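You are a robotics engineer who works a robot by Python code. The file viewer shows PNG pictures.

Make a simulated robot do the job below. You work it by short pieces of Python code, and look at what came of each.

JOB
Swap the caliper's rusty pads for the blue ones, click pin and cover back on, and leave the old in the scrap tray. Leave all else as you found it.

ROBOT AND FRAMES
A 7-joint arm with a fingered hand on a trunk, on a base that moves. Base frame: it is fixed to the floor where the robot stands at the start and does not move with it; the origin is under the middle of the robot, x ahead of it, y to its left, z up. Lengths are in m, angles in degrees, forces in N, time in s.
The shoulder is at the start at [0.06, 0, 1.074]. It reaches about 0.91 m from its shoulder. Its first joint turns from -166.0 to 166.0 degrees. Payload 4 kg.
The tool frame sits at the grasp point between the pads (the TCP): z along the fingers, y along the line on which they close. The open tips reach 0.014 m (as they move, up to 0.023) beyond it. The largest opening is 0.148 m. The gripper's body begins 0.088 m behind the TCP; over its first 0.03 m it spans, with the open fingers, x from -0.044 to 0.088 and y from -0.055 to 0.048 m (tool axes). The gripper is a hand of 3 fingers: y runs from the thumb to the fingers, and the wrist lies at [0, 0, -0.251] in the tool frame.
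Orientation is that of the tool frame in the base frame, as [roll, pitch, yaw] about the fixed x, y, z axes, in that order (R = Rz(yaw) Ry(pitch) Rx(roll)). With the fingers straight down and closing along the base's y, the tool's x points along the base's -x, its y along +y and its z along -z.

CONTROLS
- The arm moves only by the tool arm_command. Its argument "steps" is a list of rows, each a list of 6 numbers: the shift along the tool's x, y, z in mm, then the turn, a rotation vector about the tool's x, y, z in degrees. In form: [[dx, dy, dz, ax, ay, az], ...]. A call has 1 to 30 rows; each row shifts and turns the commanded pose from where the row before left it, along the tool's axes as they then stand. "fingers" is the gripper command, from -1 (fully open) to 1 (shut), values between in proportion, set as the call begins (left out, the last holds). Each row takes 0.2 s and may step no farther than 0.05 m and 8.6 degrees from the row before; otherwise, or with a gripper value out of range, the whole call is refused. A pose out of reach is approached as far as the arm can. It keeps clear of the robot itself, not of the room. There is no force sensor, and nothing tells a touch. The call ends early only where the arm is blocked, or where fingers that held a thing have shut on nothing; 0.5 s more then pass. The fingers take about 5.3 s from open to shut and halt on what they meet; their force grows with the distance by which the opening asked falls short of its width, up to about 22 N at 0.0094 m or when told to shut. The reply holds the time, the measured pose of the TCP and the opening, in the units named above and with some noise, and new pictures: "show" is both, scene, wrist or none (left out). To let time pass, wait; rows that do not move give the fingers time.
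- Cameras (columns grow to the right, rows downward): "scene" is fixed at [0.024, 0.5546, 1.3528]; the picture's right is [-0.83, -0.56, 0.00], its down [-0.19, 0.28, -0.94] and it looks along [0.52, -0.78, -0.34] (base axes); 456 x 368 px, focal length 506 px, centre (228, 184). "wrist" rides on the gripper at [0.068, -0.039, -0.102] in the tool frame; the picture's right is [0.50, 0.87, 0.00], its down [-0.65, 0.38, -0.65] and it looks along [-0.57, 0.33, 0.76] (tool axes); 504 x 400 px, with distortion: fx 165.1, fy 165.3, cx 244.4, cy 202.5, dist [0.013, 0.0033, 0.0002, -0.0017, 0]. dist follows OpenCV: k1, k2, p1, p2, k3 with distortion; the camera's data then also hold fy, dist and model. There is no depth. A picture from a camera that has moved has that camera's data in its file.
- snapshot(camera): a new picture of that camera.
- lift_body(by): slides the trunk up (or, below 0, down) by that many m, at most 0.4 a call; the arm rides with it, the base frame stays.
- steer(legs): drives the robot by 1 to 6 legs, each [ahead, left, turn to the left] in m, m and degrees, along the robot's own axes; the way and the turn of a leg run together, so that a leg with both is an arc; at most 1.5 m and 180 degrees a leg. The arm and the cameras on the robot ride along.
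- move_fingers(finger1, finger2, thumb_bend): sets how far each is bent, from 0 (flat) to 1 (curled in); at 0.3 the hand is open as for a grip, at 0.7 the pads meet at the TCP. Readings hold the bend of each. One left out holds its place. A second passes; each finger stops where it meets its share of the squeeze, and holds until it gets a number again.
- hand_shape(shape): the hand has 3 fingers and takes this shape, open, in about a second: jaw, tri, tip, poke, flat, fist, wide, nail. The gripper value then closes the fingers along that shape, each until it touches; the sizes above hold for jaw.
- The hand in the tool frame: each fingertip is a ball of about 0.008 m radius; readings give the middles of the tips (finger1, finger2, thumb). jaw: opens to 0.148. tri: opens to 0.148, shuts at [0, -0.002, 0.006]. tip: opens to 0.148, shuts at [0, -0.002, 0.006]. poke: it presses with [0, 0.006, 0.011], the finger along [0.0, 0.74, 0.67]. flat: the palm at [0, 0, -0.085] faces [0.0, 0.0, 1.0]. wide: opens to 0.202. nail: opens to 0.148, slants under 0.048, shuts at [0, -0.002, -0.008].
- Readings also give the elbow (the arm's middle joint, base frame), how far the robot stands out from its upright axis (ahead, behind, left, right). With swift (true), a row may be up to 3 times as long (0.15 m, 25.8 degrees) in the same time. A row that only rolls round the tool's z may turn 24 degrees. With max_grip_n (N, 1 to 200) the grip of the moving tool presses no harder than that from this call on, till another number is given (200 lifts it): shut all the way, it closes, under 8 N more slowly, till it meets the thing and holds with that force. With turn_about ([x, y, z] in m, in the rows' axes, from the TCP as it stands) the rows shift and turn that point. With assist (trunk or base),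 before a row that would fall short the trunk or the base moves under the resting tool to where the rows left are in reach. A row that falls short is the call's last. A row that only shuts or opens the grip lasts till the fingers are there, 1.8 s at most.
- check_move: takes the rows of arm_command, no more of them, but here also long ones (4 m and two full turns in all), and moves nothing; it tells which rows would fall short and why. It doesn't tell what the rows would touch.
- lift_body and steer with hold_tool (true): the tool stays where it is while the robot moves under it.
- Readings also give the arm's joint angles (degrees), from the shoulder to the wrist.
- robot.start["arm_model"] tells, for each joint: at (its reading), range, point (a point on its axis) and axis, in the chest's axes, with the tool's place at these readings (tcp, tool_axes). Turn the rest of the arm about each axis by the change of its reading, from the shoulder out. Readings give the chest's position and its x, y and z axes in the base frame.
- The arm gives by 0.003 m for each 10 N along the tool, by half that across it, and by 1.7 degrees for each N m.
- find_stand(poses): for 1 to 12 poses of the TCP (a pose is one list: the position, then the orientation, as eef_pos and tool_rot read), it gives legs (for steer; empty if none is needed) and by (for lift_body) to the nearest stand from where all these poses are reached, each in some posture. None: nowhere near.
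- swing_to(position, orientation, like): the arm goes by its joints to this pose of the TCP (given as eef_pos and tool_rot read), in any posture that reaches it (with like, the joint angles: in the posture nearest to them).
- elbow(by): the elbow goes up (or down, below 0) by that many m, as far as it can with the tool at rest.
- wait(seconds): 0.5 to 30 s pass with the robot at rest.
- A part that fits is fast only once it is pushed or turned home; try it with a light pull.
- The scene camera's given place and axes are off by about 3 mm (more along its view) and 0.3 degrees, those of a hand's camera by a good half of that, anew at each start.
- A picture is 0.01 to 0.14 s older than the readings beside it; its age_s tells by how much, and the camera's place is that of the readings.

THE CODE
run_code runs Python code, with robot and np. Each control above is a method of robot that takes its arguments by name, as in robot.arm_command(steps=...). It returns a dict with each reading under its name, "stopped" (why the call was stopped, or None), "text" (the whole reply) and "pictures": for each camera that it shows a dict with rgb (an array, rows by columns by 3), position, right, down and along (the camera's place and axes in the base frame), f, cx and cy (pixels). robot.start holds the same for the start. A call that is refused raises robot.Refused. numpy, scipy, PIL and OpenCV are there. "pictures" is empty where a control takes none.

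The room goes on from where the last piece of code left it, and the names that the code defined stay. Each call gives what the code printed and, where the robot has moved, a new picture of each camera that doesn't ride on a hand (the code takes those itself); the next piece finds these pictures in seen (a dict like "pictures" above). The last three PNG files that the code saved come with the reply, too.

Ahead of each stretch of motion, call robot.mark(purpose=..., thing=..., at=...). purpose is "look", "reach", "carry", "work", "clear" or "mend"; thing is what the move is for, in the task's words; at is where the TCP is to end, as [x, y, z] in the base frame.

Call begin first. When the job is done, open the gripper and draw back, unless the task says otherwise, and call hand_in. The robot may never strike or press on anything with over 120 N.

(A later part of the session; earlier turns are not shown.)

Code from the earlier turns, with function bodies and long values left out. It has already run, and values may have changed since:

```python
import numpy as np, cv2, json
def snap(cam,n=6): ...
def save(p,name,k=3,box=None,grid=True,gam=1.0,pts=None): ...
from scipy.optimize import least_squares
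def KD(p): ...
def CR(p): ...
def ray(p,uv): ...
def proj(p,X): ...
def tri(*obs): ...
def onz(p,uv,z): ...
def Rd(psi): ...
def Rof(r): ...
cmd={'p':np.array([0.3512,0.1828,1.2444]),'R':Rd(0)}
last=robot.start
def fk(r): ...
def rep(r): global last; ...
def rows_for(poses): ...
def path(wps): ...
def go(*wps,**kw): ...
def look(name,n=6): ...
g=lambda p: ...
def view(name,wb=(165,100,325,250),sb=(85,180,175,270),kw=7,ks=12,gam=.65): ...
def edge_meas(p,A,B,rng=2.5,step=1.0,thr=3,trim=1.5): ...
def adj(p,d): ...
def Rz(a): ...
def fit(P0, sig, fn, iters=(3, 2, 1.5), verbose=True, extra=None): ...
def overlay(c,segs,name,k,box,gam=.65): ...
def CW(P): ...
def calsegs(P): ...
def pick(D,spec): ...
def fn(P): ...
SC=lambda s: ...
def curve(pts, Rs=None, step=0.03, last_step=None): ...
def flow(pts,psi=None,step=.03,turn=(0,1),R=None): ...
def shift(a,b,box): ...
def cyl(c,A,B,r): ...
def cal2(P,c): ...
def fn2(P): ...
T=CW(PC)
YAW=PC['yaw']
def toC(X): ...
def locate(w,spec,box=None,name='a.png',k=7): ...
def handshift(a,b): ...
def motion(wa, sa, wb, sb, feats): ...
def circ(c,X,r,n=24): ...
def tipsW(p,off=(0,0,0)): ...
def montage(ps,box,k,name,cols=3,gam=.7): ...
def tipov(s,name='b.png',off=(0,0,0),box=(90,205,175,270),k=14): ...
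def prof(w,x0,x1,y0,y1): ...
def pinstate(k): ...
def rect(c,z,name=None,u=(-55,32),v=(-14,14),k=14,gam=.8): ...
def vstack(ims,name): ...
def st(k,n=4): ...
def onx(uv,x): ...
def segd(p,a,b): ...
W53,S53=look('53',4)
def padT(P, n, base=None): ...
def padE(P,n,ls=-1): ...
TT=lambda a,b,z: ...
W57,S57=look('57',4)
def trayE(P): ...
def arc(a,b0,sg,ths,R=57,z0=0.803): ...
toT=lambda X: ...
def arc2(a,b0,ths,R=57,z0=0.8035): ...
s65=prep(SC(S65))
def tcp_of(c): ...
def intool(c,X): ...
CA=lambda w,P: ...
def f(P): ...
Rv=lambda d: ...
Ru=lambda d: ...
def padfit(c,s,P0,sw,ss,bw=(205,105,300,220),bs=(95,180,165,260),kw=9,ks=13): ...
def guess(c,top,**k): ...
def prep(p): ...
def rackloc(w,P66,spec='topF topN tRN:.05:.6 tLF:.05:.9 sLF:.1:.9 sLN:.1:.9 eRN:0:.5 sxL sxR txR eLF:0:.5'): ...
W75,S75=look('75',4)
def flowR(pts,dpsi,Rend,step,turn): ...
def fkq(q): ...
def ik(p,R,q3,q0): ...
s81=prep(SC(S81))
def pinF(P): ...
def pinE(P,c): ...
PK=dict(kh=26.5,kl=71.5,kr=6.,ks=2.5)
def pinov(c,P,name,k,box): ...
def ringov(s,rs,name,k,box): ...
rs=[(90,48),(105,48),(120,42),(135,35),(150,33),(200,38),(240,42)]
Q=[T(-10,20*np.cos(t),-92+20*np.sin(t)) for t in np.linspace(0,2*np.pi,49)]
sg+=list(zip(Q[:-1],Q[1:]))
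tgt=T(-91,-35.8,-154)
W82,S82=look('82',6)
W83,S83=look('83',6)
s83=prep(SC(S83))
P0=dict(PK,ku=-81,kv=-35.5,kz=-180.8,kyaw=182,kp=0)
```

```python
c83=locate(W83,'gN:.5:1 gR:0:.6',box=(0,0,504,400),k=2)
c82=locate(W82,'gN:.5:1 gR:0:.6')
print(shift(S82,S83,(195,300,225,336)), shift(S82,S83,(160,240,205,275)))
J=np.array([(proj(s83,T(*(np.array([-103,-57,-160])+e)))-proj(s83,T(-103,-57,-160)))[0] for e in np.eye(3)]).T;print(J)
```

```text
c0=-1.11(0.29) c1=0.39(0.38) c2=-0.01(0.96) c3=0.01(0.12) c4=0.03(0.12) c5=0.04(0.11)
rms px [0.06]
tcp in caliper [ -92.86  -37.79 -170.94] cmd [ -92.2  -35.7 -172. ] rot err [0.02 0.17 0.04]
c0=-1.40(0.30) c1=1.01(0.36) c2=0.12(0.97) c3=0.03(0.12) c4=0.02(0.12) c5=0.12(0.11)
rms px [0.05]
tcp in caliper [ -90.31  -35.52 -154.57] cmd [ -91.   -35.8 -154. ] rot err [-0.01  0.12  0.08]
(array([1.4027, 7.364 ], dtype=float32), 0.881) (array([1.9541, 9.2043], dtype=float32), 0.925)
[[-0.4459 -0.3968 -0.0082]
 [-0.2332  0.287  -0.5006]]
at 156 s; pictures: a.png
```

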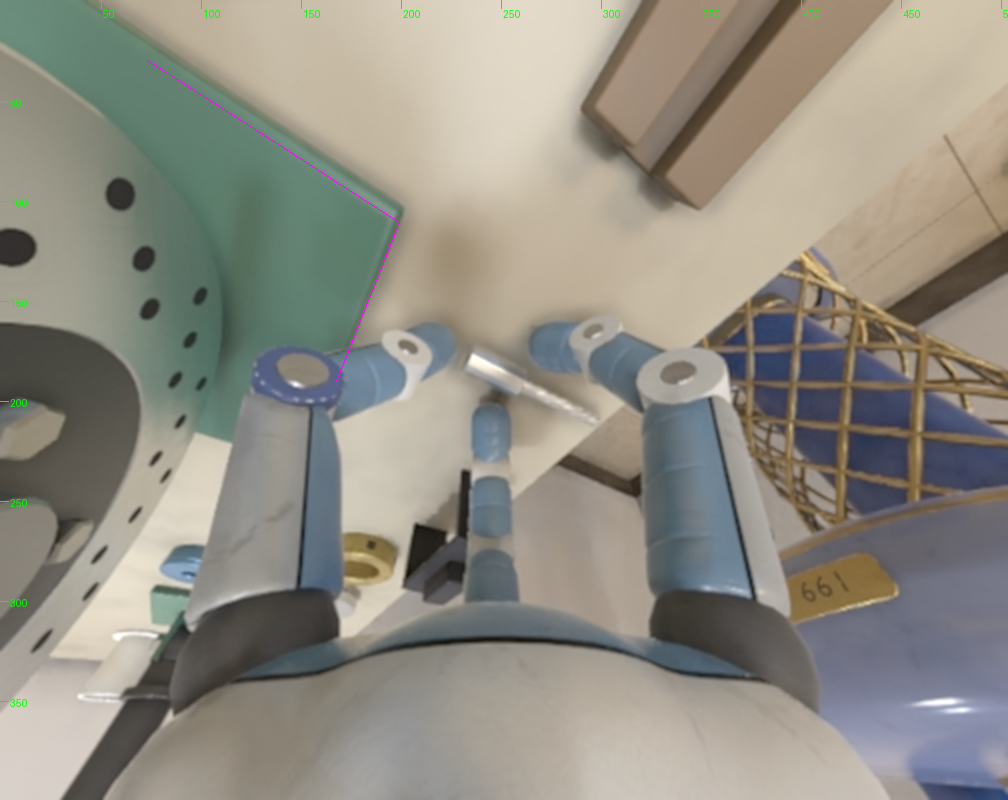

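```python
from scipy import ndimage as ndi
def blob(p,uv,rad):
    G=np.asarray(p['rgb'],float).mean(2);u,v=uv
    for _ in range(5):
        y,x=np.mgrid[int(round(v))-rad:int(round(v))+rad+1,int(round(u))-rad:int(round(u))+rad+1]
        if x.min()<0 or y.min()<0 or x.max()>=G.shape[1] or y.max()>=G.shape[0]: return None
        g_=G[y,x];m=np.hypot(x-u,y-v)<=rad;th=(np.percentile(g_[m],85)*.7+g_[m].min()*.3);w=np.clip(th-g_,0,None)*m
        u,v=(w*x).sum()/w.sum(),(w*y).sum()/w.sum()
    return np.array([u,v])
def onu(c,uv,u):
    o,d=ray(c,uv);a=toC(o);b=toC(o+d)-a;return a+b*(u-a[0])/b[0]
px=[(246,413),(197,454),(219,515),(182,565),(150,626),(201,651),(185,709),(177,767),(241,751),(243,799),(266,839),(326,788),(352,811),(389,824),(425,755),(463,753),(508,739),(519,668),(559,642),(597,604),(581,552),(616,509),(637,457),(600,430),(616,380),(622,324)]
H=np.array([onu(s74,blob(s74,(75+x/7-.5,215+y/7-.5),3),-2) for x,y in px])
cc=least_squares(lambda c:np.min(np.abs(np.hypot(H[:,1]-c[0],H[:,2]-c[1])[:,None]-c[2:][None]),1),[0,-87,63,74]).x;print(cc)
for h in H: print(h.round(1),np.hypot(h[1]-cc[0],h[2]-cc[1]).round(1),np.degrees(np.arctan2(h[2]-cc[1],h[1]-cc[0])).round(1),proj(W83,T(*h))[0].round(0))
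```

```text
[  0.5483 -85.4495  63.3915  73.2789]
[ -2.   44.  -34.7] 66.8 49.4 [-707.  984.]
[ -2.   57.9 -38.9] 73.9 39.1 [-373.  711.]
[ -2.   53.3 -56.4] 60.2 28.9 [-162.  496.]
[ -2.   64.4 -64. ] 67.4 18.6 [-90. 439.]
[ -2.   74.4 -74.6] 74.6 8.4 [-37. 393.]
[ -2.   61.7 -87.6] 61.1 -2.0 [ -9. 350.]
[ -2.   67.5 -99.8] 68.5 -12.1 [ 21. 322.]
[  -2.    70.9 -113.4] 75.7 -21.7 [ 44. 298.]
[  -2.    53.2 -118.6] 62.3 -32.2 [ 49. 280.]
[  -2.    52.2 -131.7] 69.3 -41.9 [ 66. 260.]
[  -2.    48.5 -145.7] 77.0 -51.5 [ 82. 240.]
[  -2.    30.5 -140.9] 63.0 -61.6 [ 76. 233.]
[  -2.    23.3 -151.8] 70.1 -71.1 [ 88. 215.]
[  -2.    12.7 -162.2] 77.7 -81.0 [ 99. 195.]
[  -2.    -0.1 -149.1] 63.7 -90.6 [ 86. 194.]
[  -2.   -12.  -154.8] 70.4 -100.3 [ 93. 175.]
[  -2.   -26.3 -158.4] 77.7 -110.2 [ 98. 153.]
[  -2.   -31.  -140.5] 63.4 -119.8 [ 72. 162.]
[  -2.   -44.8 -139.8] 70.8 -129.8 [ 69. 136.]
[  -2.   -58.4 -135.6] 77.4 -139.6 [ 57. 107.]
[  -2.   -53.7 -117.8] 63.1 -149.2 [  3. 136.]
[  -2.   -65.1 -110.5] 70.2 -159.1 [-56. 100.]
[  -2.   -74.4 -100. ] 76.3 -169.0 [-245.   29.]
[ -2.  -62.3 -87. ] 62.9 -178.6 [-483.  156.]
[ -2.  -67.9 -74.9] 69.2 171.3 [-11997.    264.]
[ -2.  -67.9 -58.8] 73.4 158.8 [ 638550. -114745.]
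at 156 s; pictures: none, as the robot has not moved
```

```python
obs={19:(60,96.5),18:(72,129),17:(75,154.5),16:(101,148.5),15:(95,170),14:(88.5,190),13:(101,192),12:(90,211),20:(11,123.5),11:(78,229),10:(84,237),9:(67,257),8:(50,277)}
del obs[20]
ids=list(obs);U=np.array([blob(W83,obs[i],{19:11,18:9,17:8}.get(i,6)) for i in ids])
def holefit(w,U,X):
    def res(d):
        return np.r_[((proj(adj(w,d),X)-U)/1.).ravel(),d[:3]/2,d[3:]/.15]
    s=least_squares(res,np.zeros(6));c=adj(w,s.x);print(s.x.round(2),'rms',np.sqrt(np.mean(s.fun[:-6]**2)).round(2),'tcp',toC(tcp_of(c)[0]).round(2));return c
H2=np.array([onu(s81,blob(s81,(75+x/7-.5,215+y/7-.5),3),-2) for x,y in px]);print((H2-H)[:,1:].mean(0),(H2-H)[:,1:].std(0))
Hm=(H+H2)/2
c83=holefit(W83,U,np.array([T(*Hm[i]) for i in ids]))
ang=np.radians(np.round(np.degrees(np.arctan2(Hm[:,2]+87.2,Hm[:,1]))/10)*10);rr=np.hypot(Hm[:,1],Hm[:,2]+87.2);k=np.argmin(np.abs(rr[:,None]-np.array([62,69,76])[None]),1)
mod=lambda c:np.c_[c[0]+(c[2]+c[3]*k)*np.cos(ang+c[4]),c[1]+(c[2]+c[3]*k)*np.sin(ang+c[4])]
s=least_squares(lambda c:(mod(c)-Hm[:,1:]).ravel(),[0,-87,62,7,0]);print(s.x,np.sqrt(np.mean(s.fun**2)))
HM=np.c_[np.full(len(H),-2),mod(s.x)]
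c83=holefit(W83,U,np.array([T(*HM[i]) for i in ids]))
for uv in((291,54),(349.5,103.8)): print(toC(onz(c83,uv,0.801)).round(1))
print(tri((c83,(349.5,103.8)),(s65,(226.5,332.3))))
pinov(c83,P0,'a.png',7,(180,120,330,250))
print(tri((c83,(298,210)),(s83,(216,362.3))))
```

```text
[-0.0903 -0.0564] [0.47   0.2961]
[ 0.75  3.59  0.93 -0.06 -0.    0.1 ] rms 0.36 tcp [ -91.29  -34.59 -170.09]
[ -0.0323 -87.2169  61.8243   6.88    -0.0059] 0.3720487892852569
[ 0.88  3.76  0.85 -0.05 -0.01  0.1 ] rms 0.2 tcp [ -91.17  -34.4  -170.17]
[ -70.1 -115.4 -186.8]
[-117.1 -117.6 -186.8]
(array([ 0.4408, -0.0691,  0.8064]), [array([-5.3,  1.7]), array([ 1.3, -0.8])])
(array([0.4108, 0.0108, 0.808 ]), [array([ 0.5, -0. ]), array([-0.3,  0.1])])
at 156 s; pictures: a.png
```

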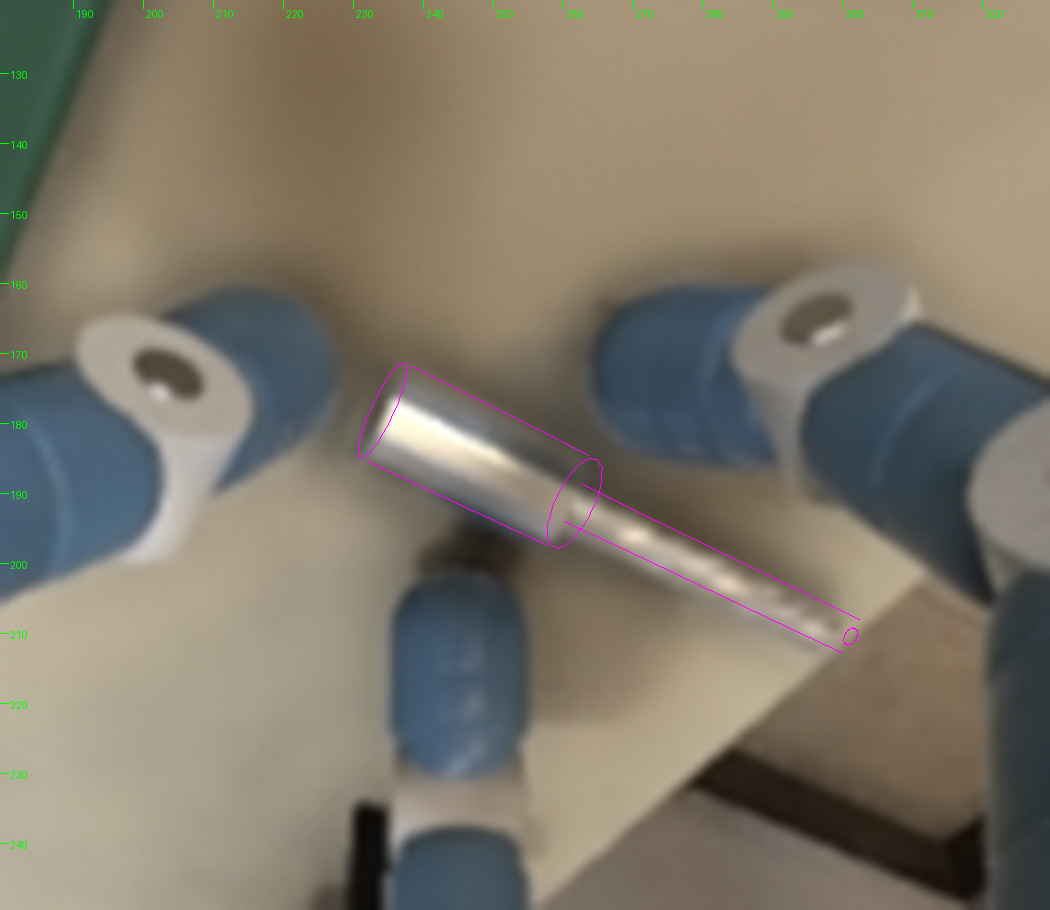

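```python
r=go((T(-92.2,-35.9,-175.2),None,.002))
W84,S84=look('84',6);s84=prep(SC(S84));prep(W84)
XH=np.array([T(*HM[i]) for i in ids])
def holeloc(w,cprev,dp):
    g0=adj(cprev,np.r_[dp,0,0,0]);U=np.array([blob(w,uv,{19:11,18:9,17:8}.get(i,6)) for i,uv in zip(ids,proj(g0,XH))]);return holefit(w,U,XH)
c84=holeloc(W84,c83,[0,0,-2.5])
P0=dict(PK,ku=-80.7,kv=-35.3,kz=-180.6,kyaw=181.7,kp=0,kh=26,kl=70.7)
pinov(c84,P0,'a.png',7,(180,120,330,250));print(intool(c84,pinF(P0)(0)),intool(c84,pinF(P0)(71)))
print(shift(S83,S84,(160,248,205,283)))
montage([S83,S84],(165,315,225,368),9,'b.png',cols=2)
```

```text
t 156.3 stop None pos [0.4676, 0.006, 0.815] rot [-179.8, 0.1, -93.2] err mm [-0.  -1.6  2.4] fk [-0.2 -1.4  1.1] gap 0.0334 bend [0.61, 0.61, 0.61]
   tips [[21.9, 11.8, 5.0], [-20.4, 11.8, 5.7], [0.0, -23.8, 5.6]] q [14.6, 35.9, 18.6, 116.9, -21.6, 30.4, -157.4] chest [-0.0003, -0.0003, 1.0734]
   extra {"joints allow a turn about the tool's z of": [360.0, -50.0]}
[ 1.86  3.04  0.03 -0.06 -0.01  0.05] rms 0.18 tcp [ -90.91  -34.48 -172.9 ]
[  1.18 -10.15   7.72] [ 0.67 60.85  7.54]
(array([0.2355, 1.496 ], dtype=float32), 0.958)
at 156 s; pictures: scene, a.png, b.png
```

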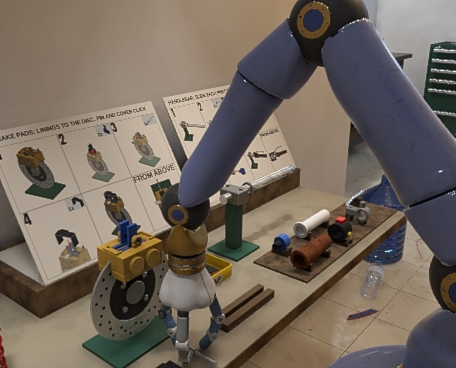

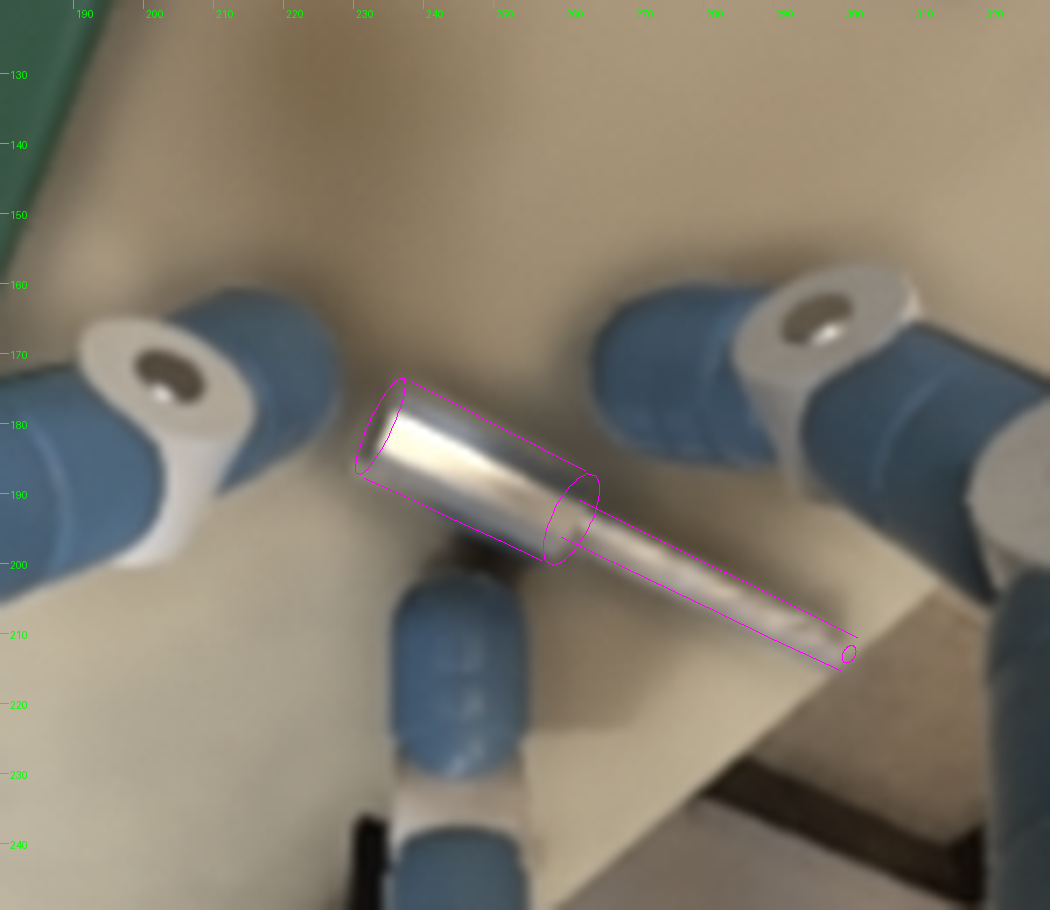

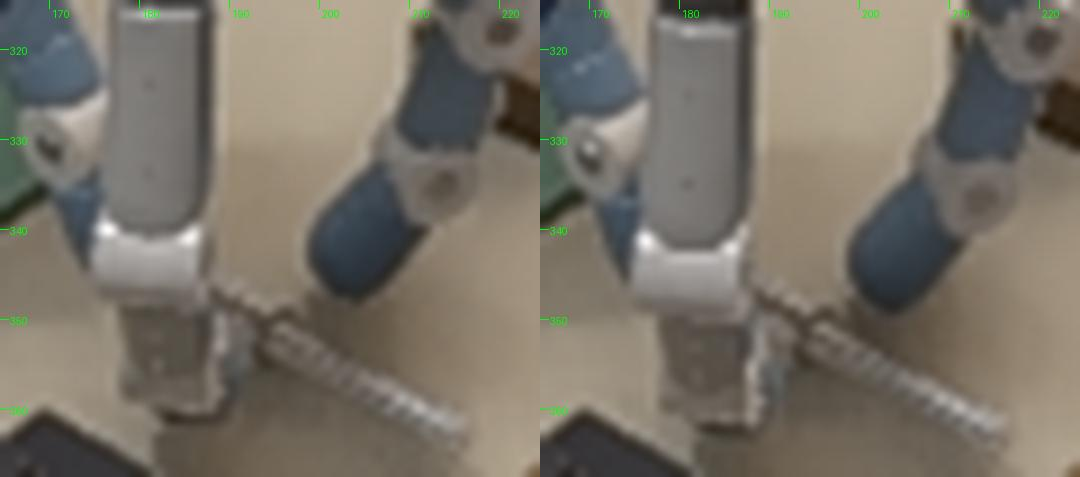

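```python
r=robot.move_fingers(finger1=0.76,finger2=0.76,thumb_bend=0.64); rep(r)
W85,S85=look('85',6);s85=prep(SC(S85));prep(W85)
c85=holeloc(W85,c84,[0,0,0])
pinov(c85,P0,'a.png',8,(190,135,320,240))
montage([S84,S85],(165,315,225,368),9,'b.png',cols=2)
```

```text
t 157.6 stop None pos [0.4677, 0.0055, 0.8152] rot [179.9, -0.1, -93.1] err mm [ 0.1 -2.1  2.6] fk [ 0.4 -1.9  1.7] gap 0.0173 bend [0.63, 0.71, 0.64]
   tips [[18.4, 9.1, 5.5], [-6.3, 3.8, 1.7], [0.1, -17.3, 5.2]] q [14.6, 35.9, 18.6, 116.7, -21.6, 30.7, -157.4] chest [-0.0003, -0.0002, 1.0734]
[ 1.41  1.48  0.29 -0.08 -0.    0.09] rms 0.21 tcp [ -90.82  -34.42 -172.81]
at 158 s; pictures: scene, a.png, b.png
```

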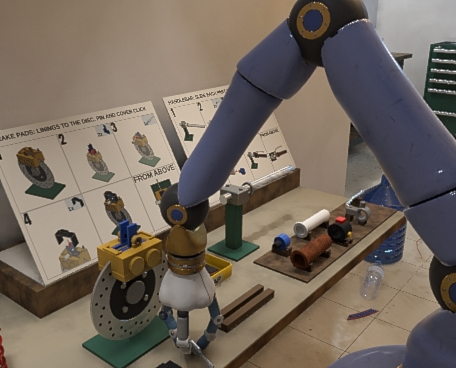

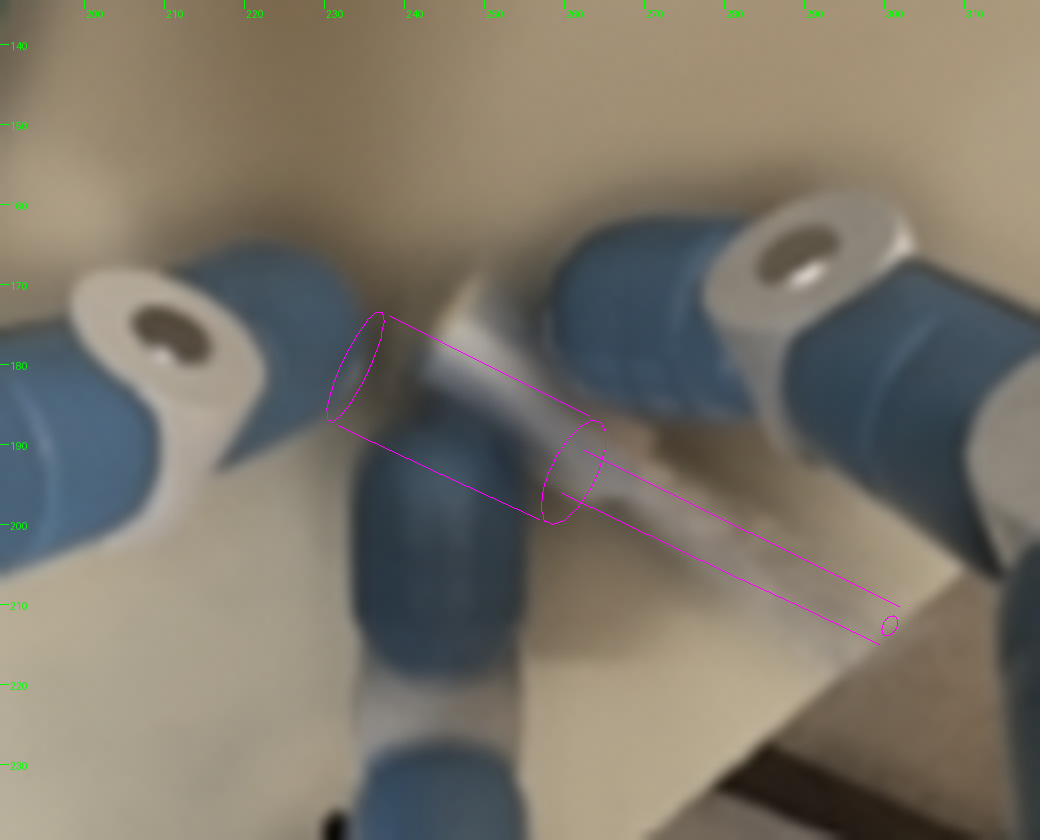

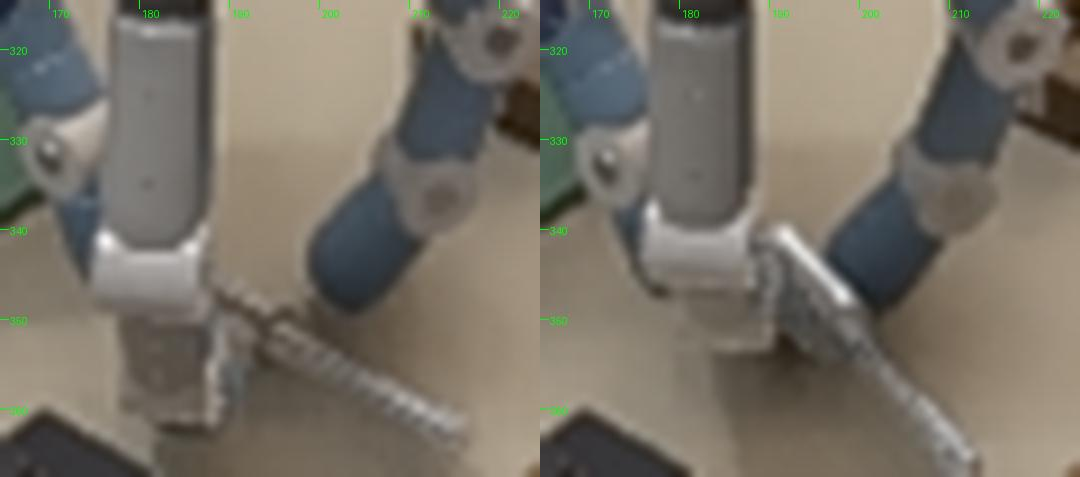

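```python
W86,S86=look('86',12);s86=prep(SC(S86));prep(W86)
c86=holeloc(W86,c84,[0,0,0])
def enh(p,name,box,k,lo=None,hi=None):
    q=dict(p);A=np.asarray(p['rgb'],float);B=A[box[1]:box[3],box[0]:box[2]];lo=np.percentile(B,2) if lo is None else lo;hi=np.percentile(B,99.5) if hi is None else hi
    q['rgb']=np.clip((A-lo)/(hi-lo)*255,0,255).astype(p['rgb'].dtype);save(q,name,k,box);return q
enh(W86,'a.png',(225,155,315,230),12,50,190);enh(S86,'b.png',(172,325,225,368),20)
save(W86,'c.png',2)
```

```text
[-0.12  2.97 -0.53 -0.08  0.01  0.1 ] rms 0.21 tcp [ -90.83  -34.1  -172.58]
at 158 s; pictures: a.png, b.png, c.png
```

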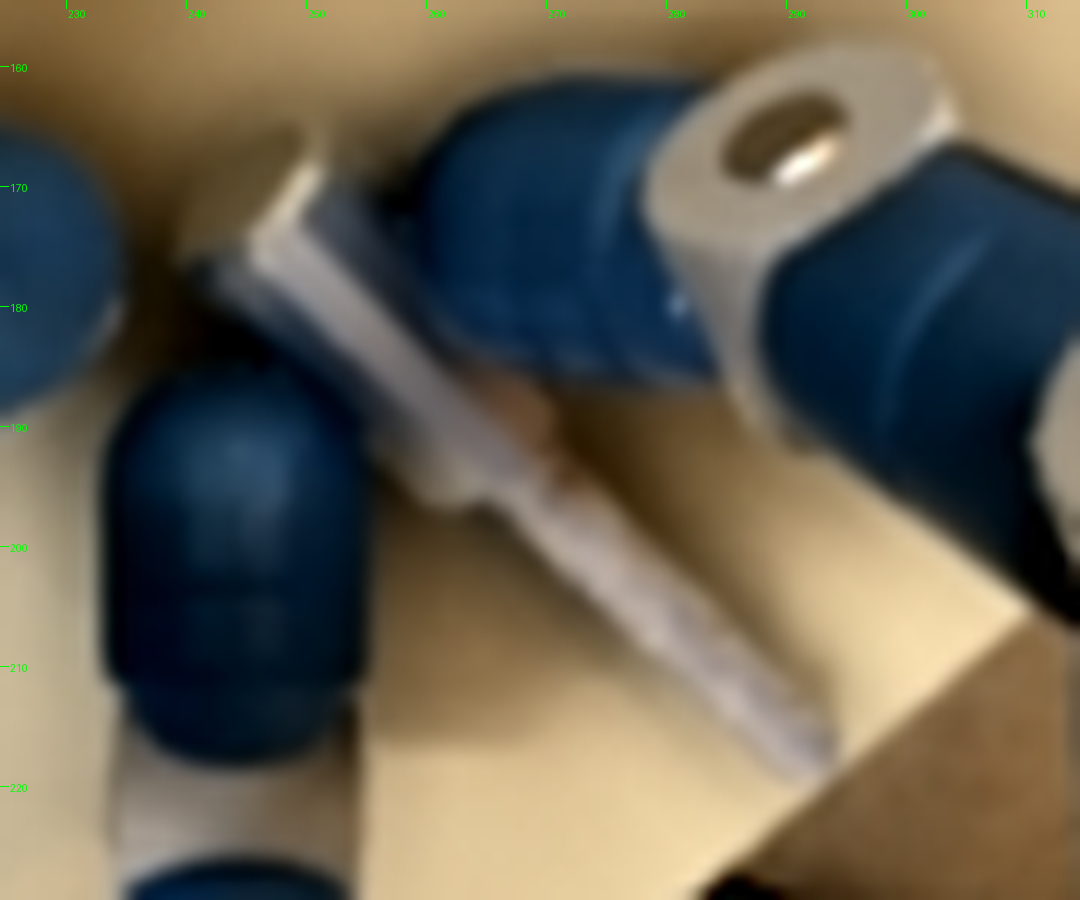

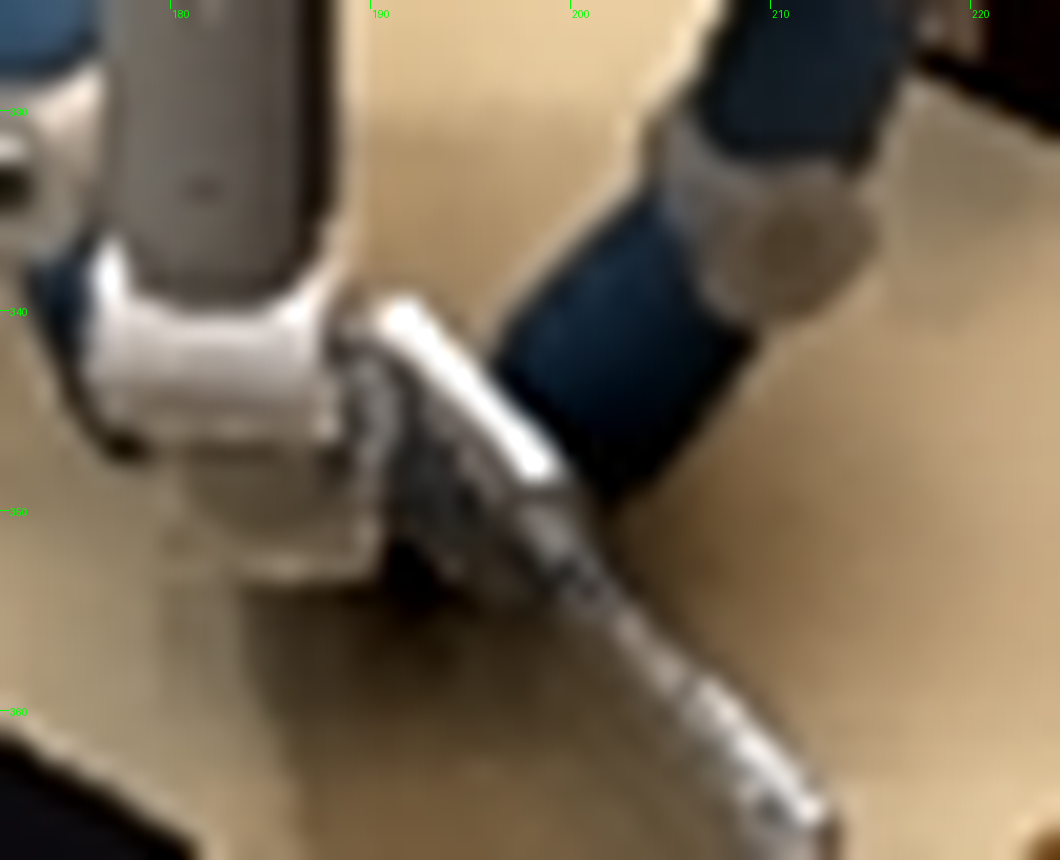

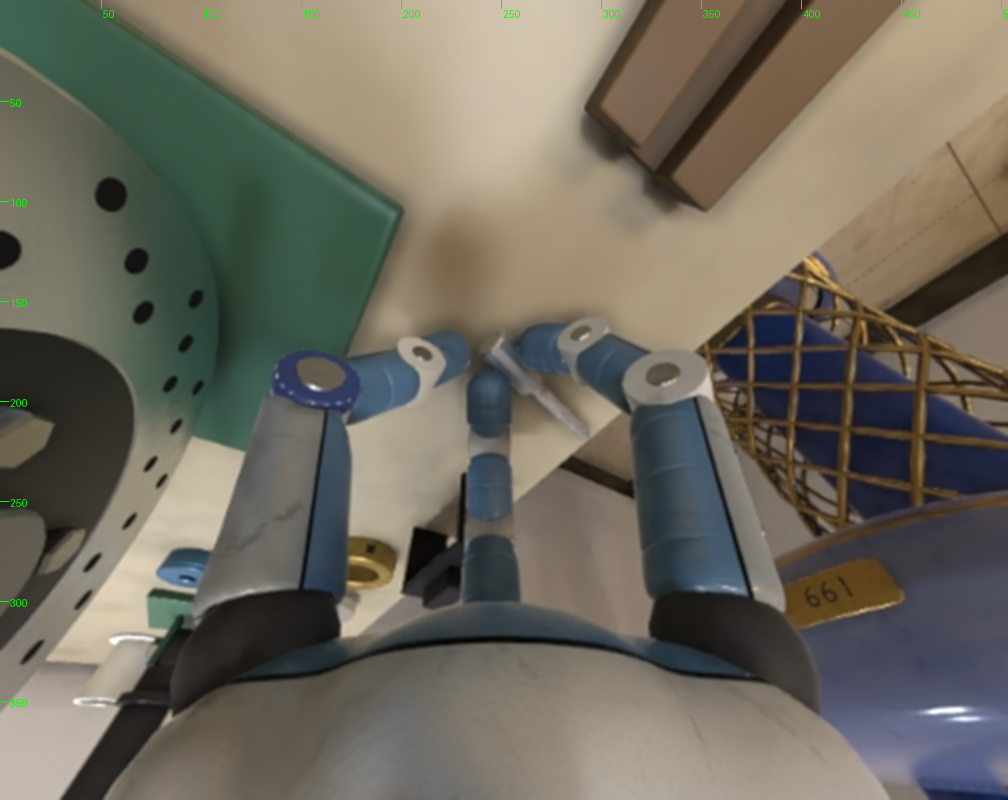

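```python
for nm,a,b in(('end',(244.8,171.5),(189.5,342.8)),('neck',(265.8,191.8),(197.3,350.7)),('tip',(292.5,218.5),(211.8,366.7))):
    X,e=tri((c86,a),(s86,b));print(nm,toC(X).round(1),intool(c86,X),e)
P1=dict(P0,ku=-87,kv=-43,kz=-180,kyaw=163,kp=0)
f=lambda P:[(c86,pick(pinE(P,c86),'s1:.1:.9 s2:.1:.9'))]
pinov(c86,P1,'a.png',12,(225,155,315,230));pinov(s86,P1,'b.png',20,(172,325,225,368))
```

```text
end [ -83.3  -46.8 -179.1] [12.99 -7.05  6.52] [array([-0.2,  0. ]), array([0., 0.])]
neck [-107.8  -39.9 -178.9] [ 5.12 17.21  6.31] [array([-0.5,  0.1]), array([ 0.2, -0. ])]
tip [-150.3  -26.9 -180.7] [-9.46 59.17  8.12] [array([-0.2,  0. ]), array([ 0.1, -0. ])]
at 158 s; pictures: a.png, b.png
```

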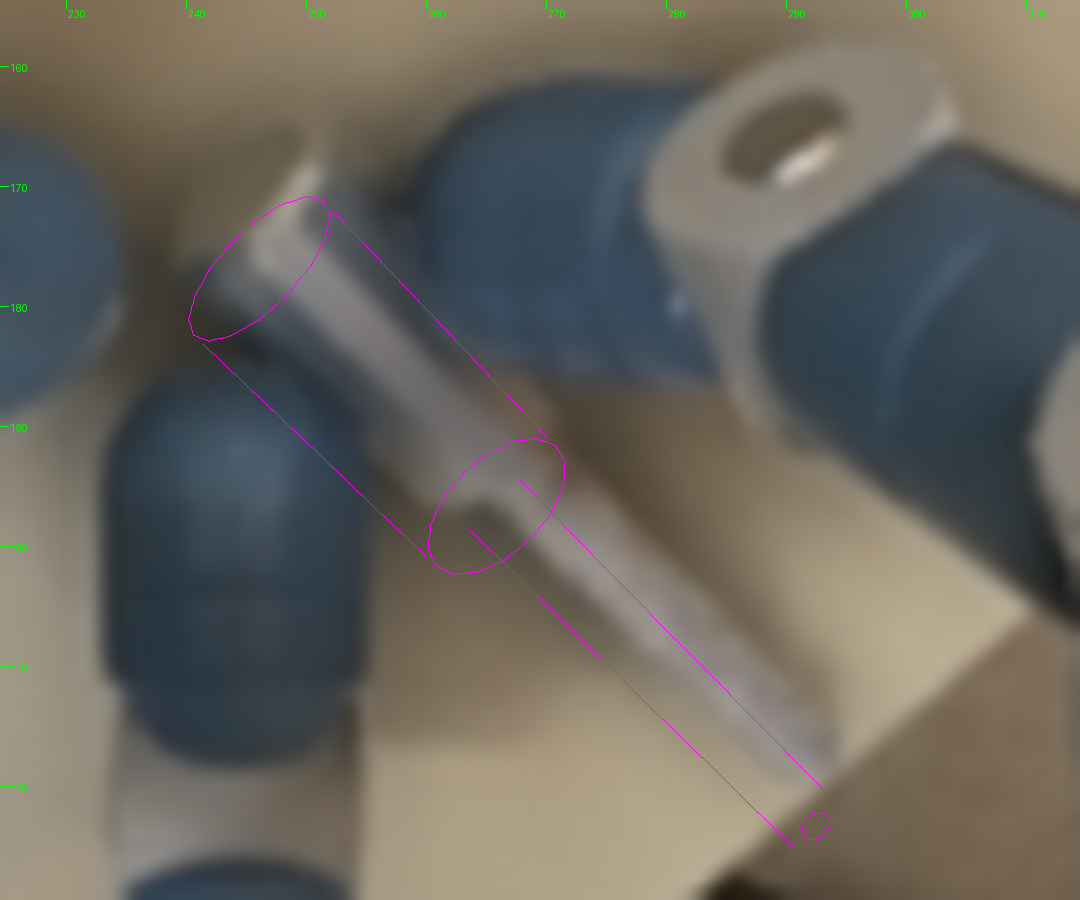

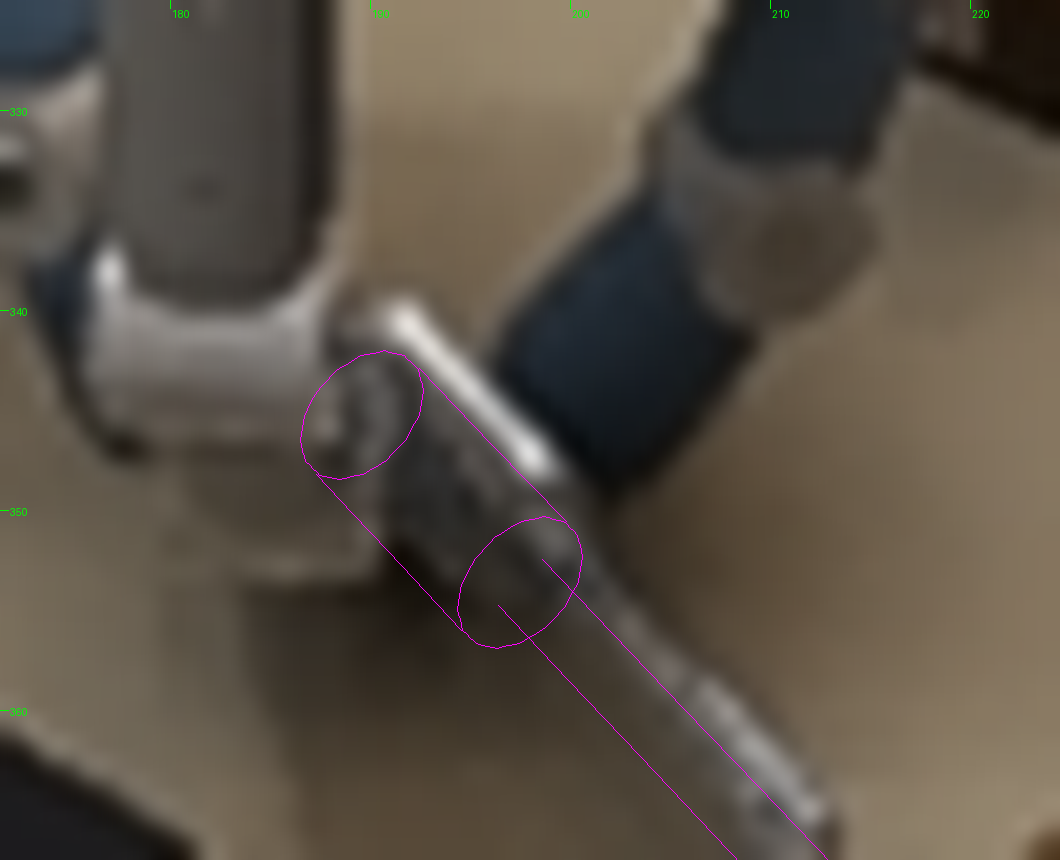

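```python
robot.mark(purpose='mend',thing='pin (grip it again squarely)',at=list(map(float,T(-93,-44,-173))))
r=robot.move_fingers(finger1=0.61,finger2=0.61,thumb_bend=0.61); rep(r)
W87,S87=look('87',10);s87=prep(SC(S87));prep(W87)
c87=holeloc(W87,c84,[0,0,0])
enh(W87,'a.png',(225,155,315,230),12,50,190);enh(S87,'b.png',(172,325,225,368),20)
```

```text
t 159.6 stop None pos [0.4673, 0.0057, 0.8152] rot [179.9, 0.0, -93.1] err mm [-0.3 -1.9  2.6] fk [ 0.3 -1.9  1.7] gap 0.0262 bend [0.62, 0.67, 0.61]
   tips [[20.2, 10.4, 5.1], [-14.7, 8.0, 2.3], [0.0, -26.0, 6.5]] q [14.6, 35.9, 18.6, 116.7, -21.6, 30.7, -157.4] chest [-0.0004, -0.0002, 1.0734]
[ 0.62  2.54  0.84 -0.09  0.01  0.12] rms 0.24 tcp [ -91.33  -34.6  -172.89]
at 160 s; pictures: scene, a.png, b.png
```

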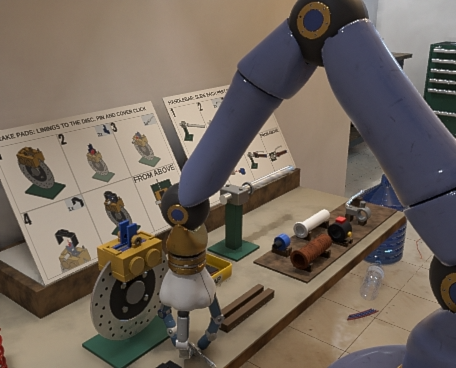

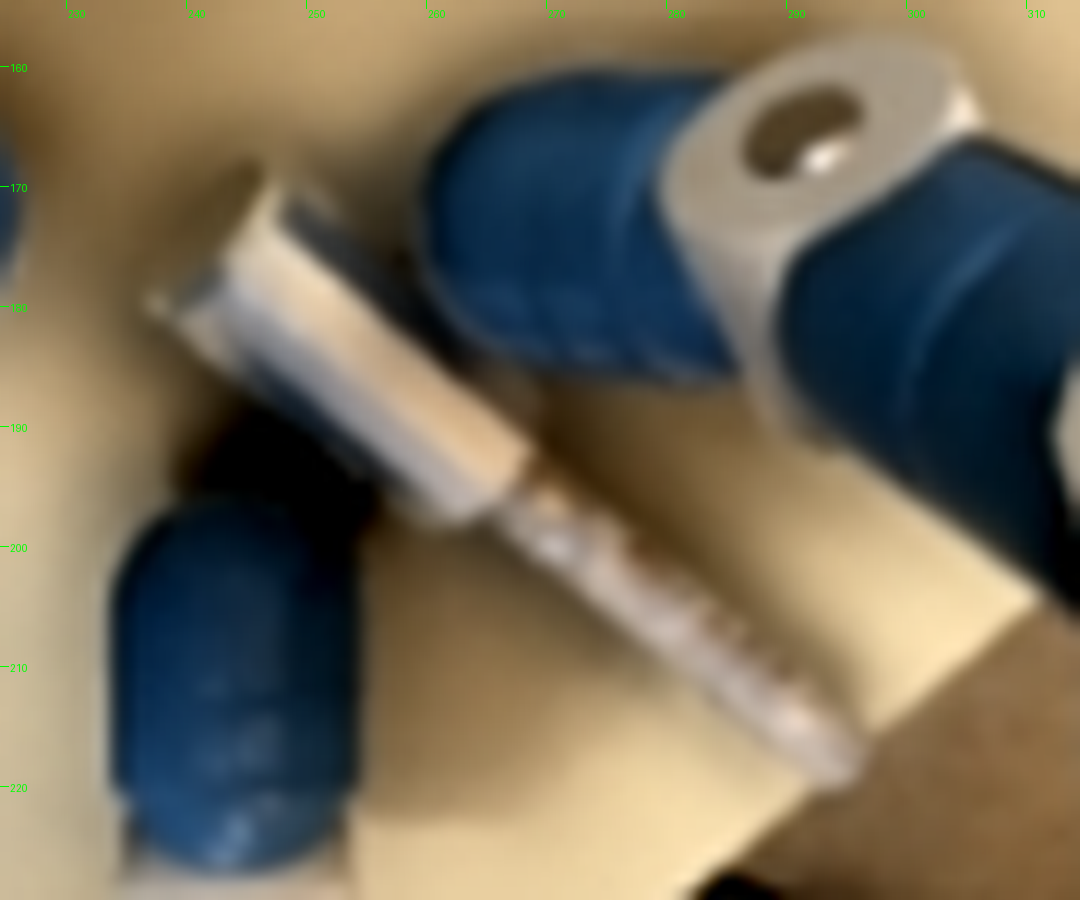

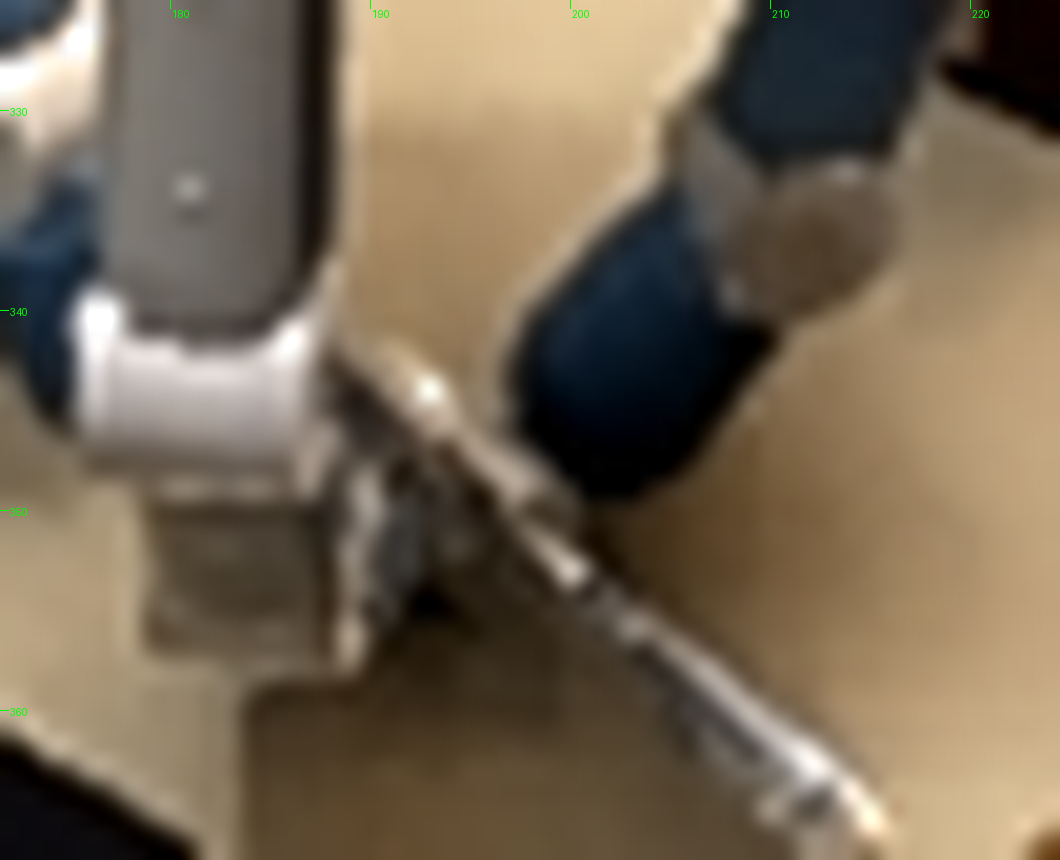

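```python
for nm,a,b in(('neck',(265.5,193.5),(197.5,351.8)),('tip',(295,219),(214.3,367.2))):
    X,e=tri((c87,a),(s87,b));print(nm,toC(X).round(1),intool(c87,X),e)
for a in((242,174.5),(265.5,193.5),(295,219)):
    X=onz(c87,a,0.8075);print(toC(X).round(1),intool(c87,X))
W88,S88=look('88',6)
montage([W84,W87,W88],(195,150,310,250),4,'a.png',cols=2)
montage([S84,S86,S87,S88],(155,310,225,368),7,'b.png',cols=2)
print(last['text'])
```

```text
neck [-109.4  -38.6 -179.5] [ 3.35 18.19  6.64] [array([-0.5,  0.1]), array([ 0.2, -0. ])]
tip [-153.6  -28.4 -181. ] [-8.47 62.06  8.07] [array([ 0.3, -0. ]), array([-0.2,  0. ])]
[ -83.8  -43.6 -180.3] [ 9.26 -7.21  7.48]
[-110.1  -38.4 -180.3] [ 3.14 18.93  7.45]
[-152.8  -28.7 -180.3] [-8.16 61.24  7.4 ]
t: 159.6
eef_pos: [0.4673, 0.0057, 0.8152]
tool_rot: [179.9, 0.0, -93.1]
finger_gap: 0.0262
shape: fingers
bend: [0.62, 0.67, 0.61]
fingertips: [[0.0202, 0.0104, 0.0051], [-0.0147, 0.008, 0.0023], [0.0, -0.026, 0.0065]]
joint angles: [14.6, 35.9, 18.6, 116.7, -21.6, 30.7, -157.4]
elbow: [0.2814, -0.0473, 1.3275]
trunk travel left (down, up): [-0.509, 0.081]
robot x, y, heading: [-0.0018, 0.0028, 0.1]
stands out: [0.536, 0.285, 0.312, 0.261]
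chest position: [-0.0004, -0.0002, 1.0734]
chest axes: [[1.0, -0.0001, 0.0002], [0.0001, 1.0, 0.0], [-0.0002, 0.0, 1.0]]
at 160 s; pictures: a.png, b.png
```

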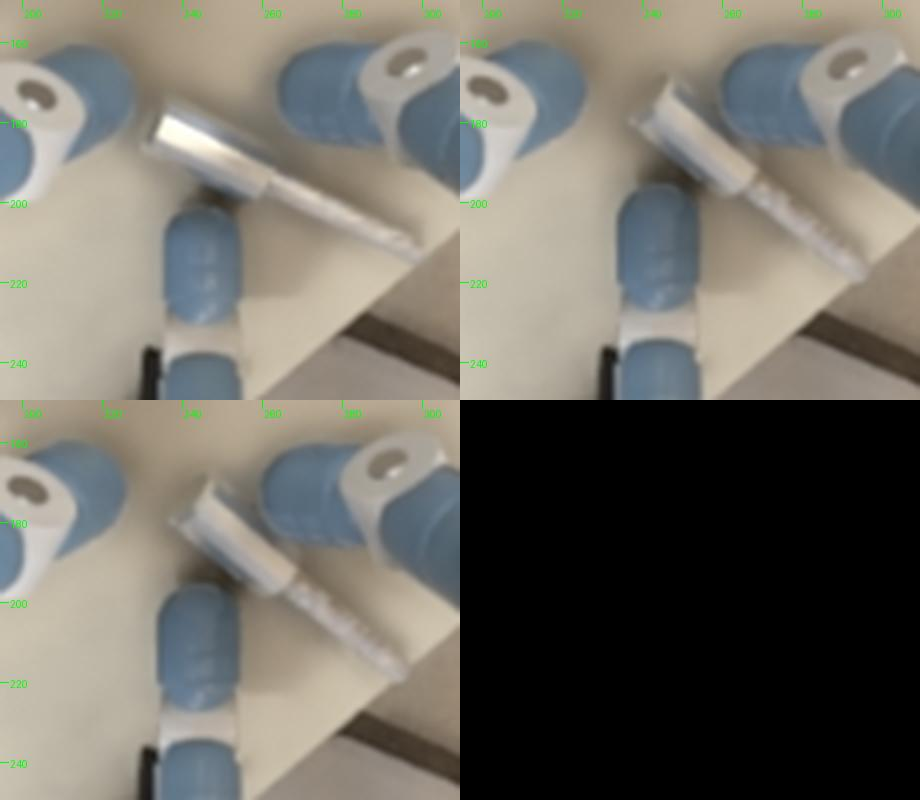

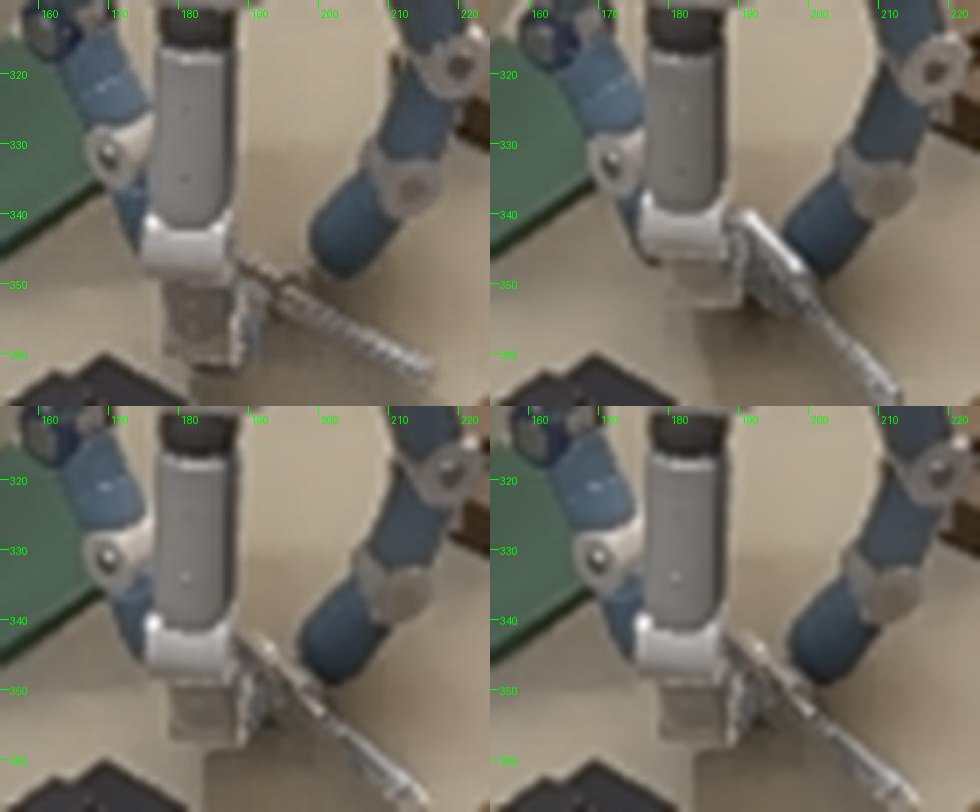

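```python
Rn=Rz(-14.2)@cmd['R'];end=T(-83.8,-43.6,-180.3)
pn=end-Rn@np.array([.0015,-.010,0]);pa=T(-91.0,-34.4,-172.8)
d=pn-pa;d[2]=0
c0=cmd['p'].copy();c1=c0+d;print(toC(c1))
up=lambda p,z:np.array([p[0],p[1],T(0,0,z)[2]])
r=go((up(c0+d*.15,-170.5),None,.01),(up(c1,-170.5),Rn,.003),(up(c1,-173.7),None,.002),fingers=0.6)
W89,S89=look('89',8);s89=prep(SC(S89));prep(W89)
def holeloc2(w,d0):
    g0=adj(w,np.r_[d0,0,0,0]);X=[];U=[]
    for h in HM:
        uv=proj(g0,T(*h))[0];dist=(T(*h)-g0['position'])@g0['along']
        if dist>.05 and 15<uv[0]<125 and 15<uv[1]<290 and not(uv[0]>100 and uv[1]>215):
            b=blob(w,uv,int(np.clip(round(.9/dist),5,11)))
            if b is not None and np.linalg.norm(b-uv)<6:X.append(T(*h));U.append(b)
    print(len(X));return holefit(w,np.array(U),np.array(X))
c89=holeloc2(W89,[1,2.7,0.3])
enh(W89,'a.png',(215,150,315,230),10,50,190);enh(S89,'b.png',(172,325,225,368),20);save(W89,'c.png',2)
```

```text
[ -94.4572  -41.5206 -175.2   ]
t 160.8 stop None pos [0.4649, 0.0005, 0.8156] rot [180.0, 0.1, -107.3] err mm [ 0.  -1.7  1.5] fk [-0.5 -2.3  0.4] gap 0.0293 bend [0.62, 0.62, 0.62]
   tips [[20.3, 11.3, 5.8], [-19.1, 11.6, 6.5], [-0.2, -23.5, 5.5]] q [13.1, 35.0, 15.6, 117.6, -18.0, 29.6, -147.1] chest [-0.0001, -0.0002, 1.0734]
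   extra {"joints allow a turn about the tool's z of": [360.0, -60.0]}
5
[ 0.37  2.35  1.48  0.01 -0.01  0.01] rms 0.2 tcp [ -94.12  -40.92 -171.02]
at 161 s; pictures: scene, a.png, b.png, c.png
```

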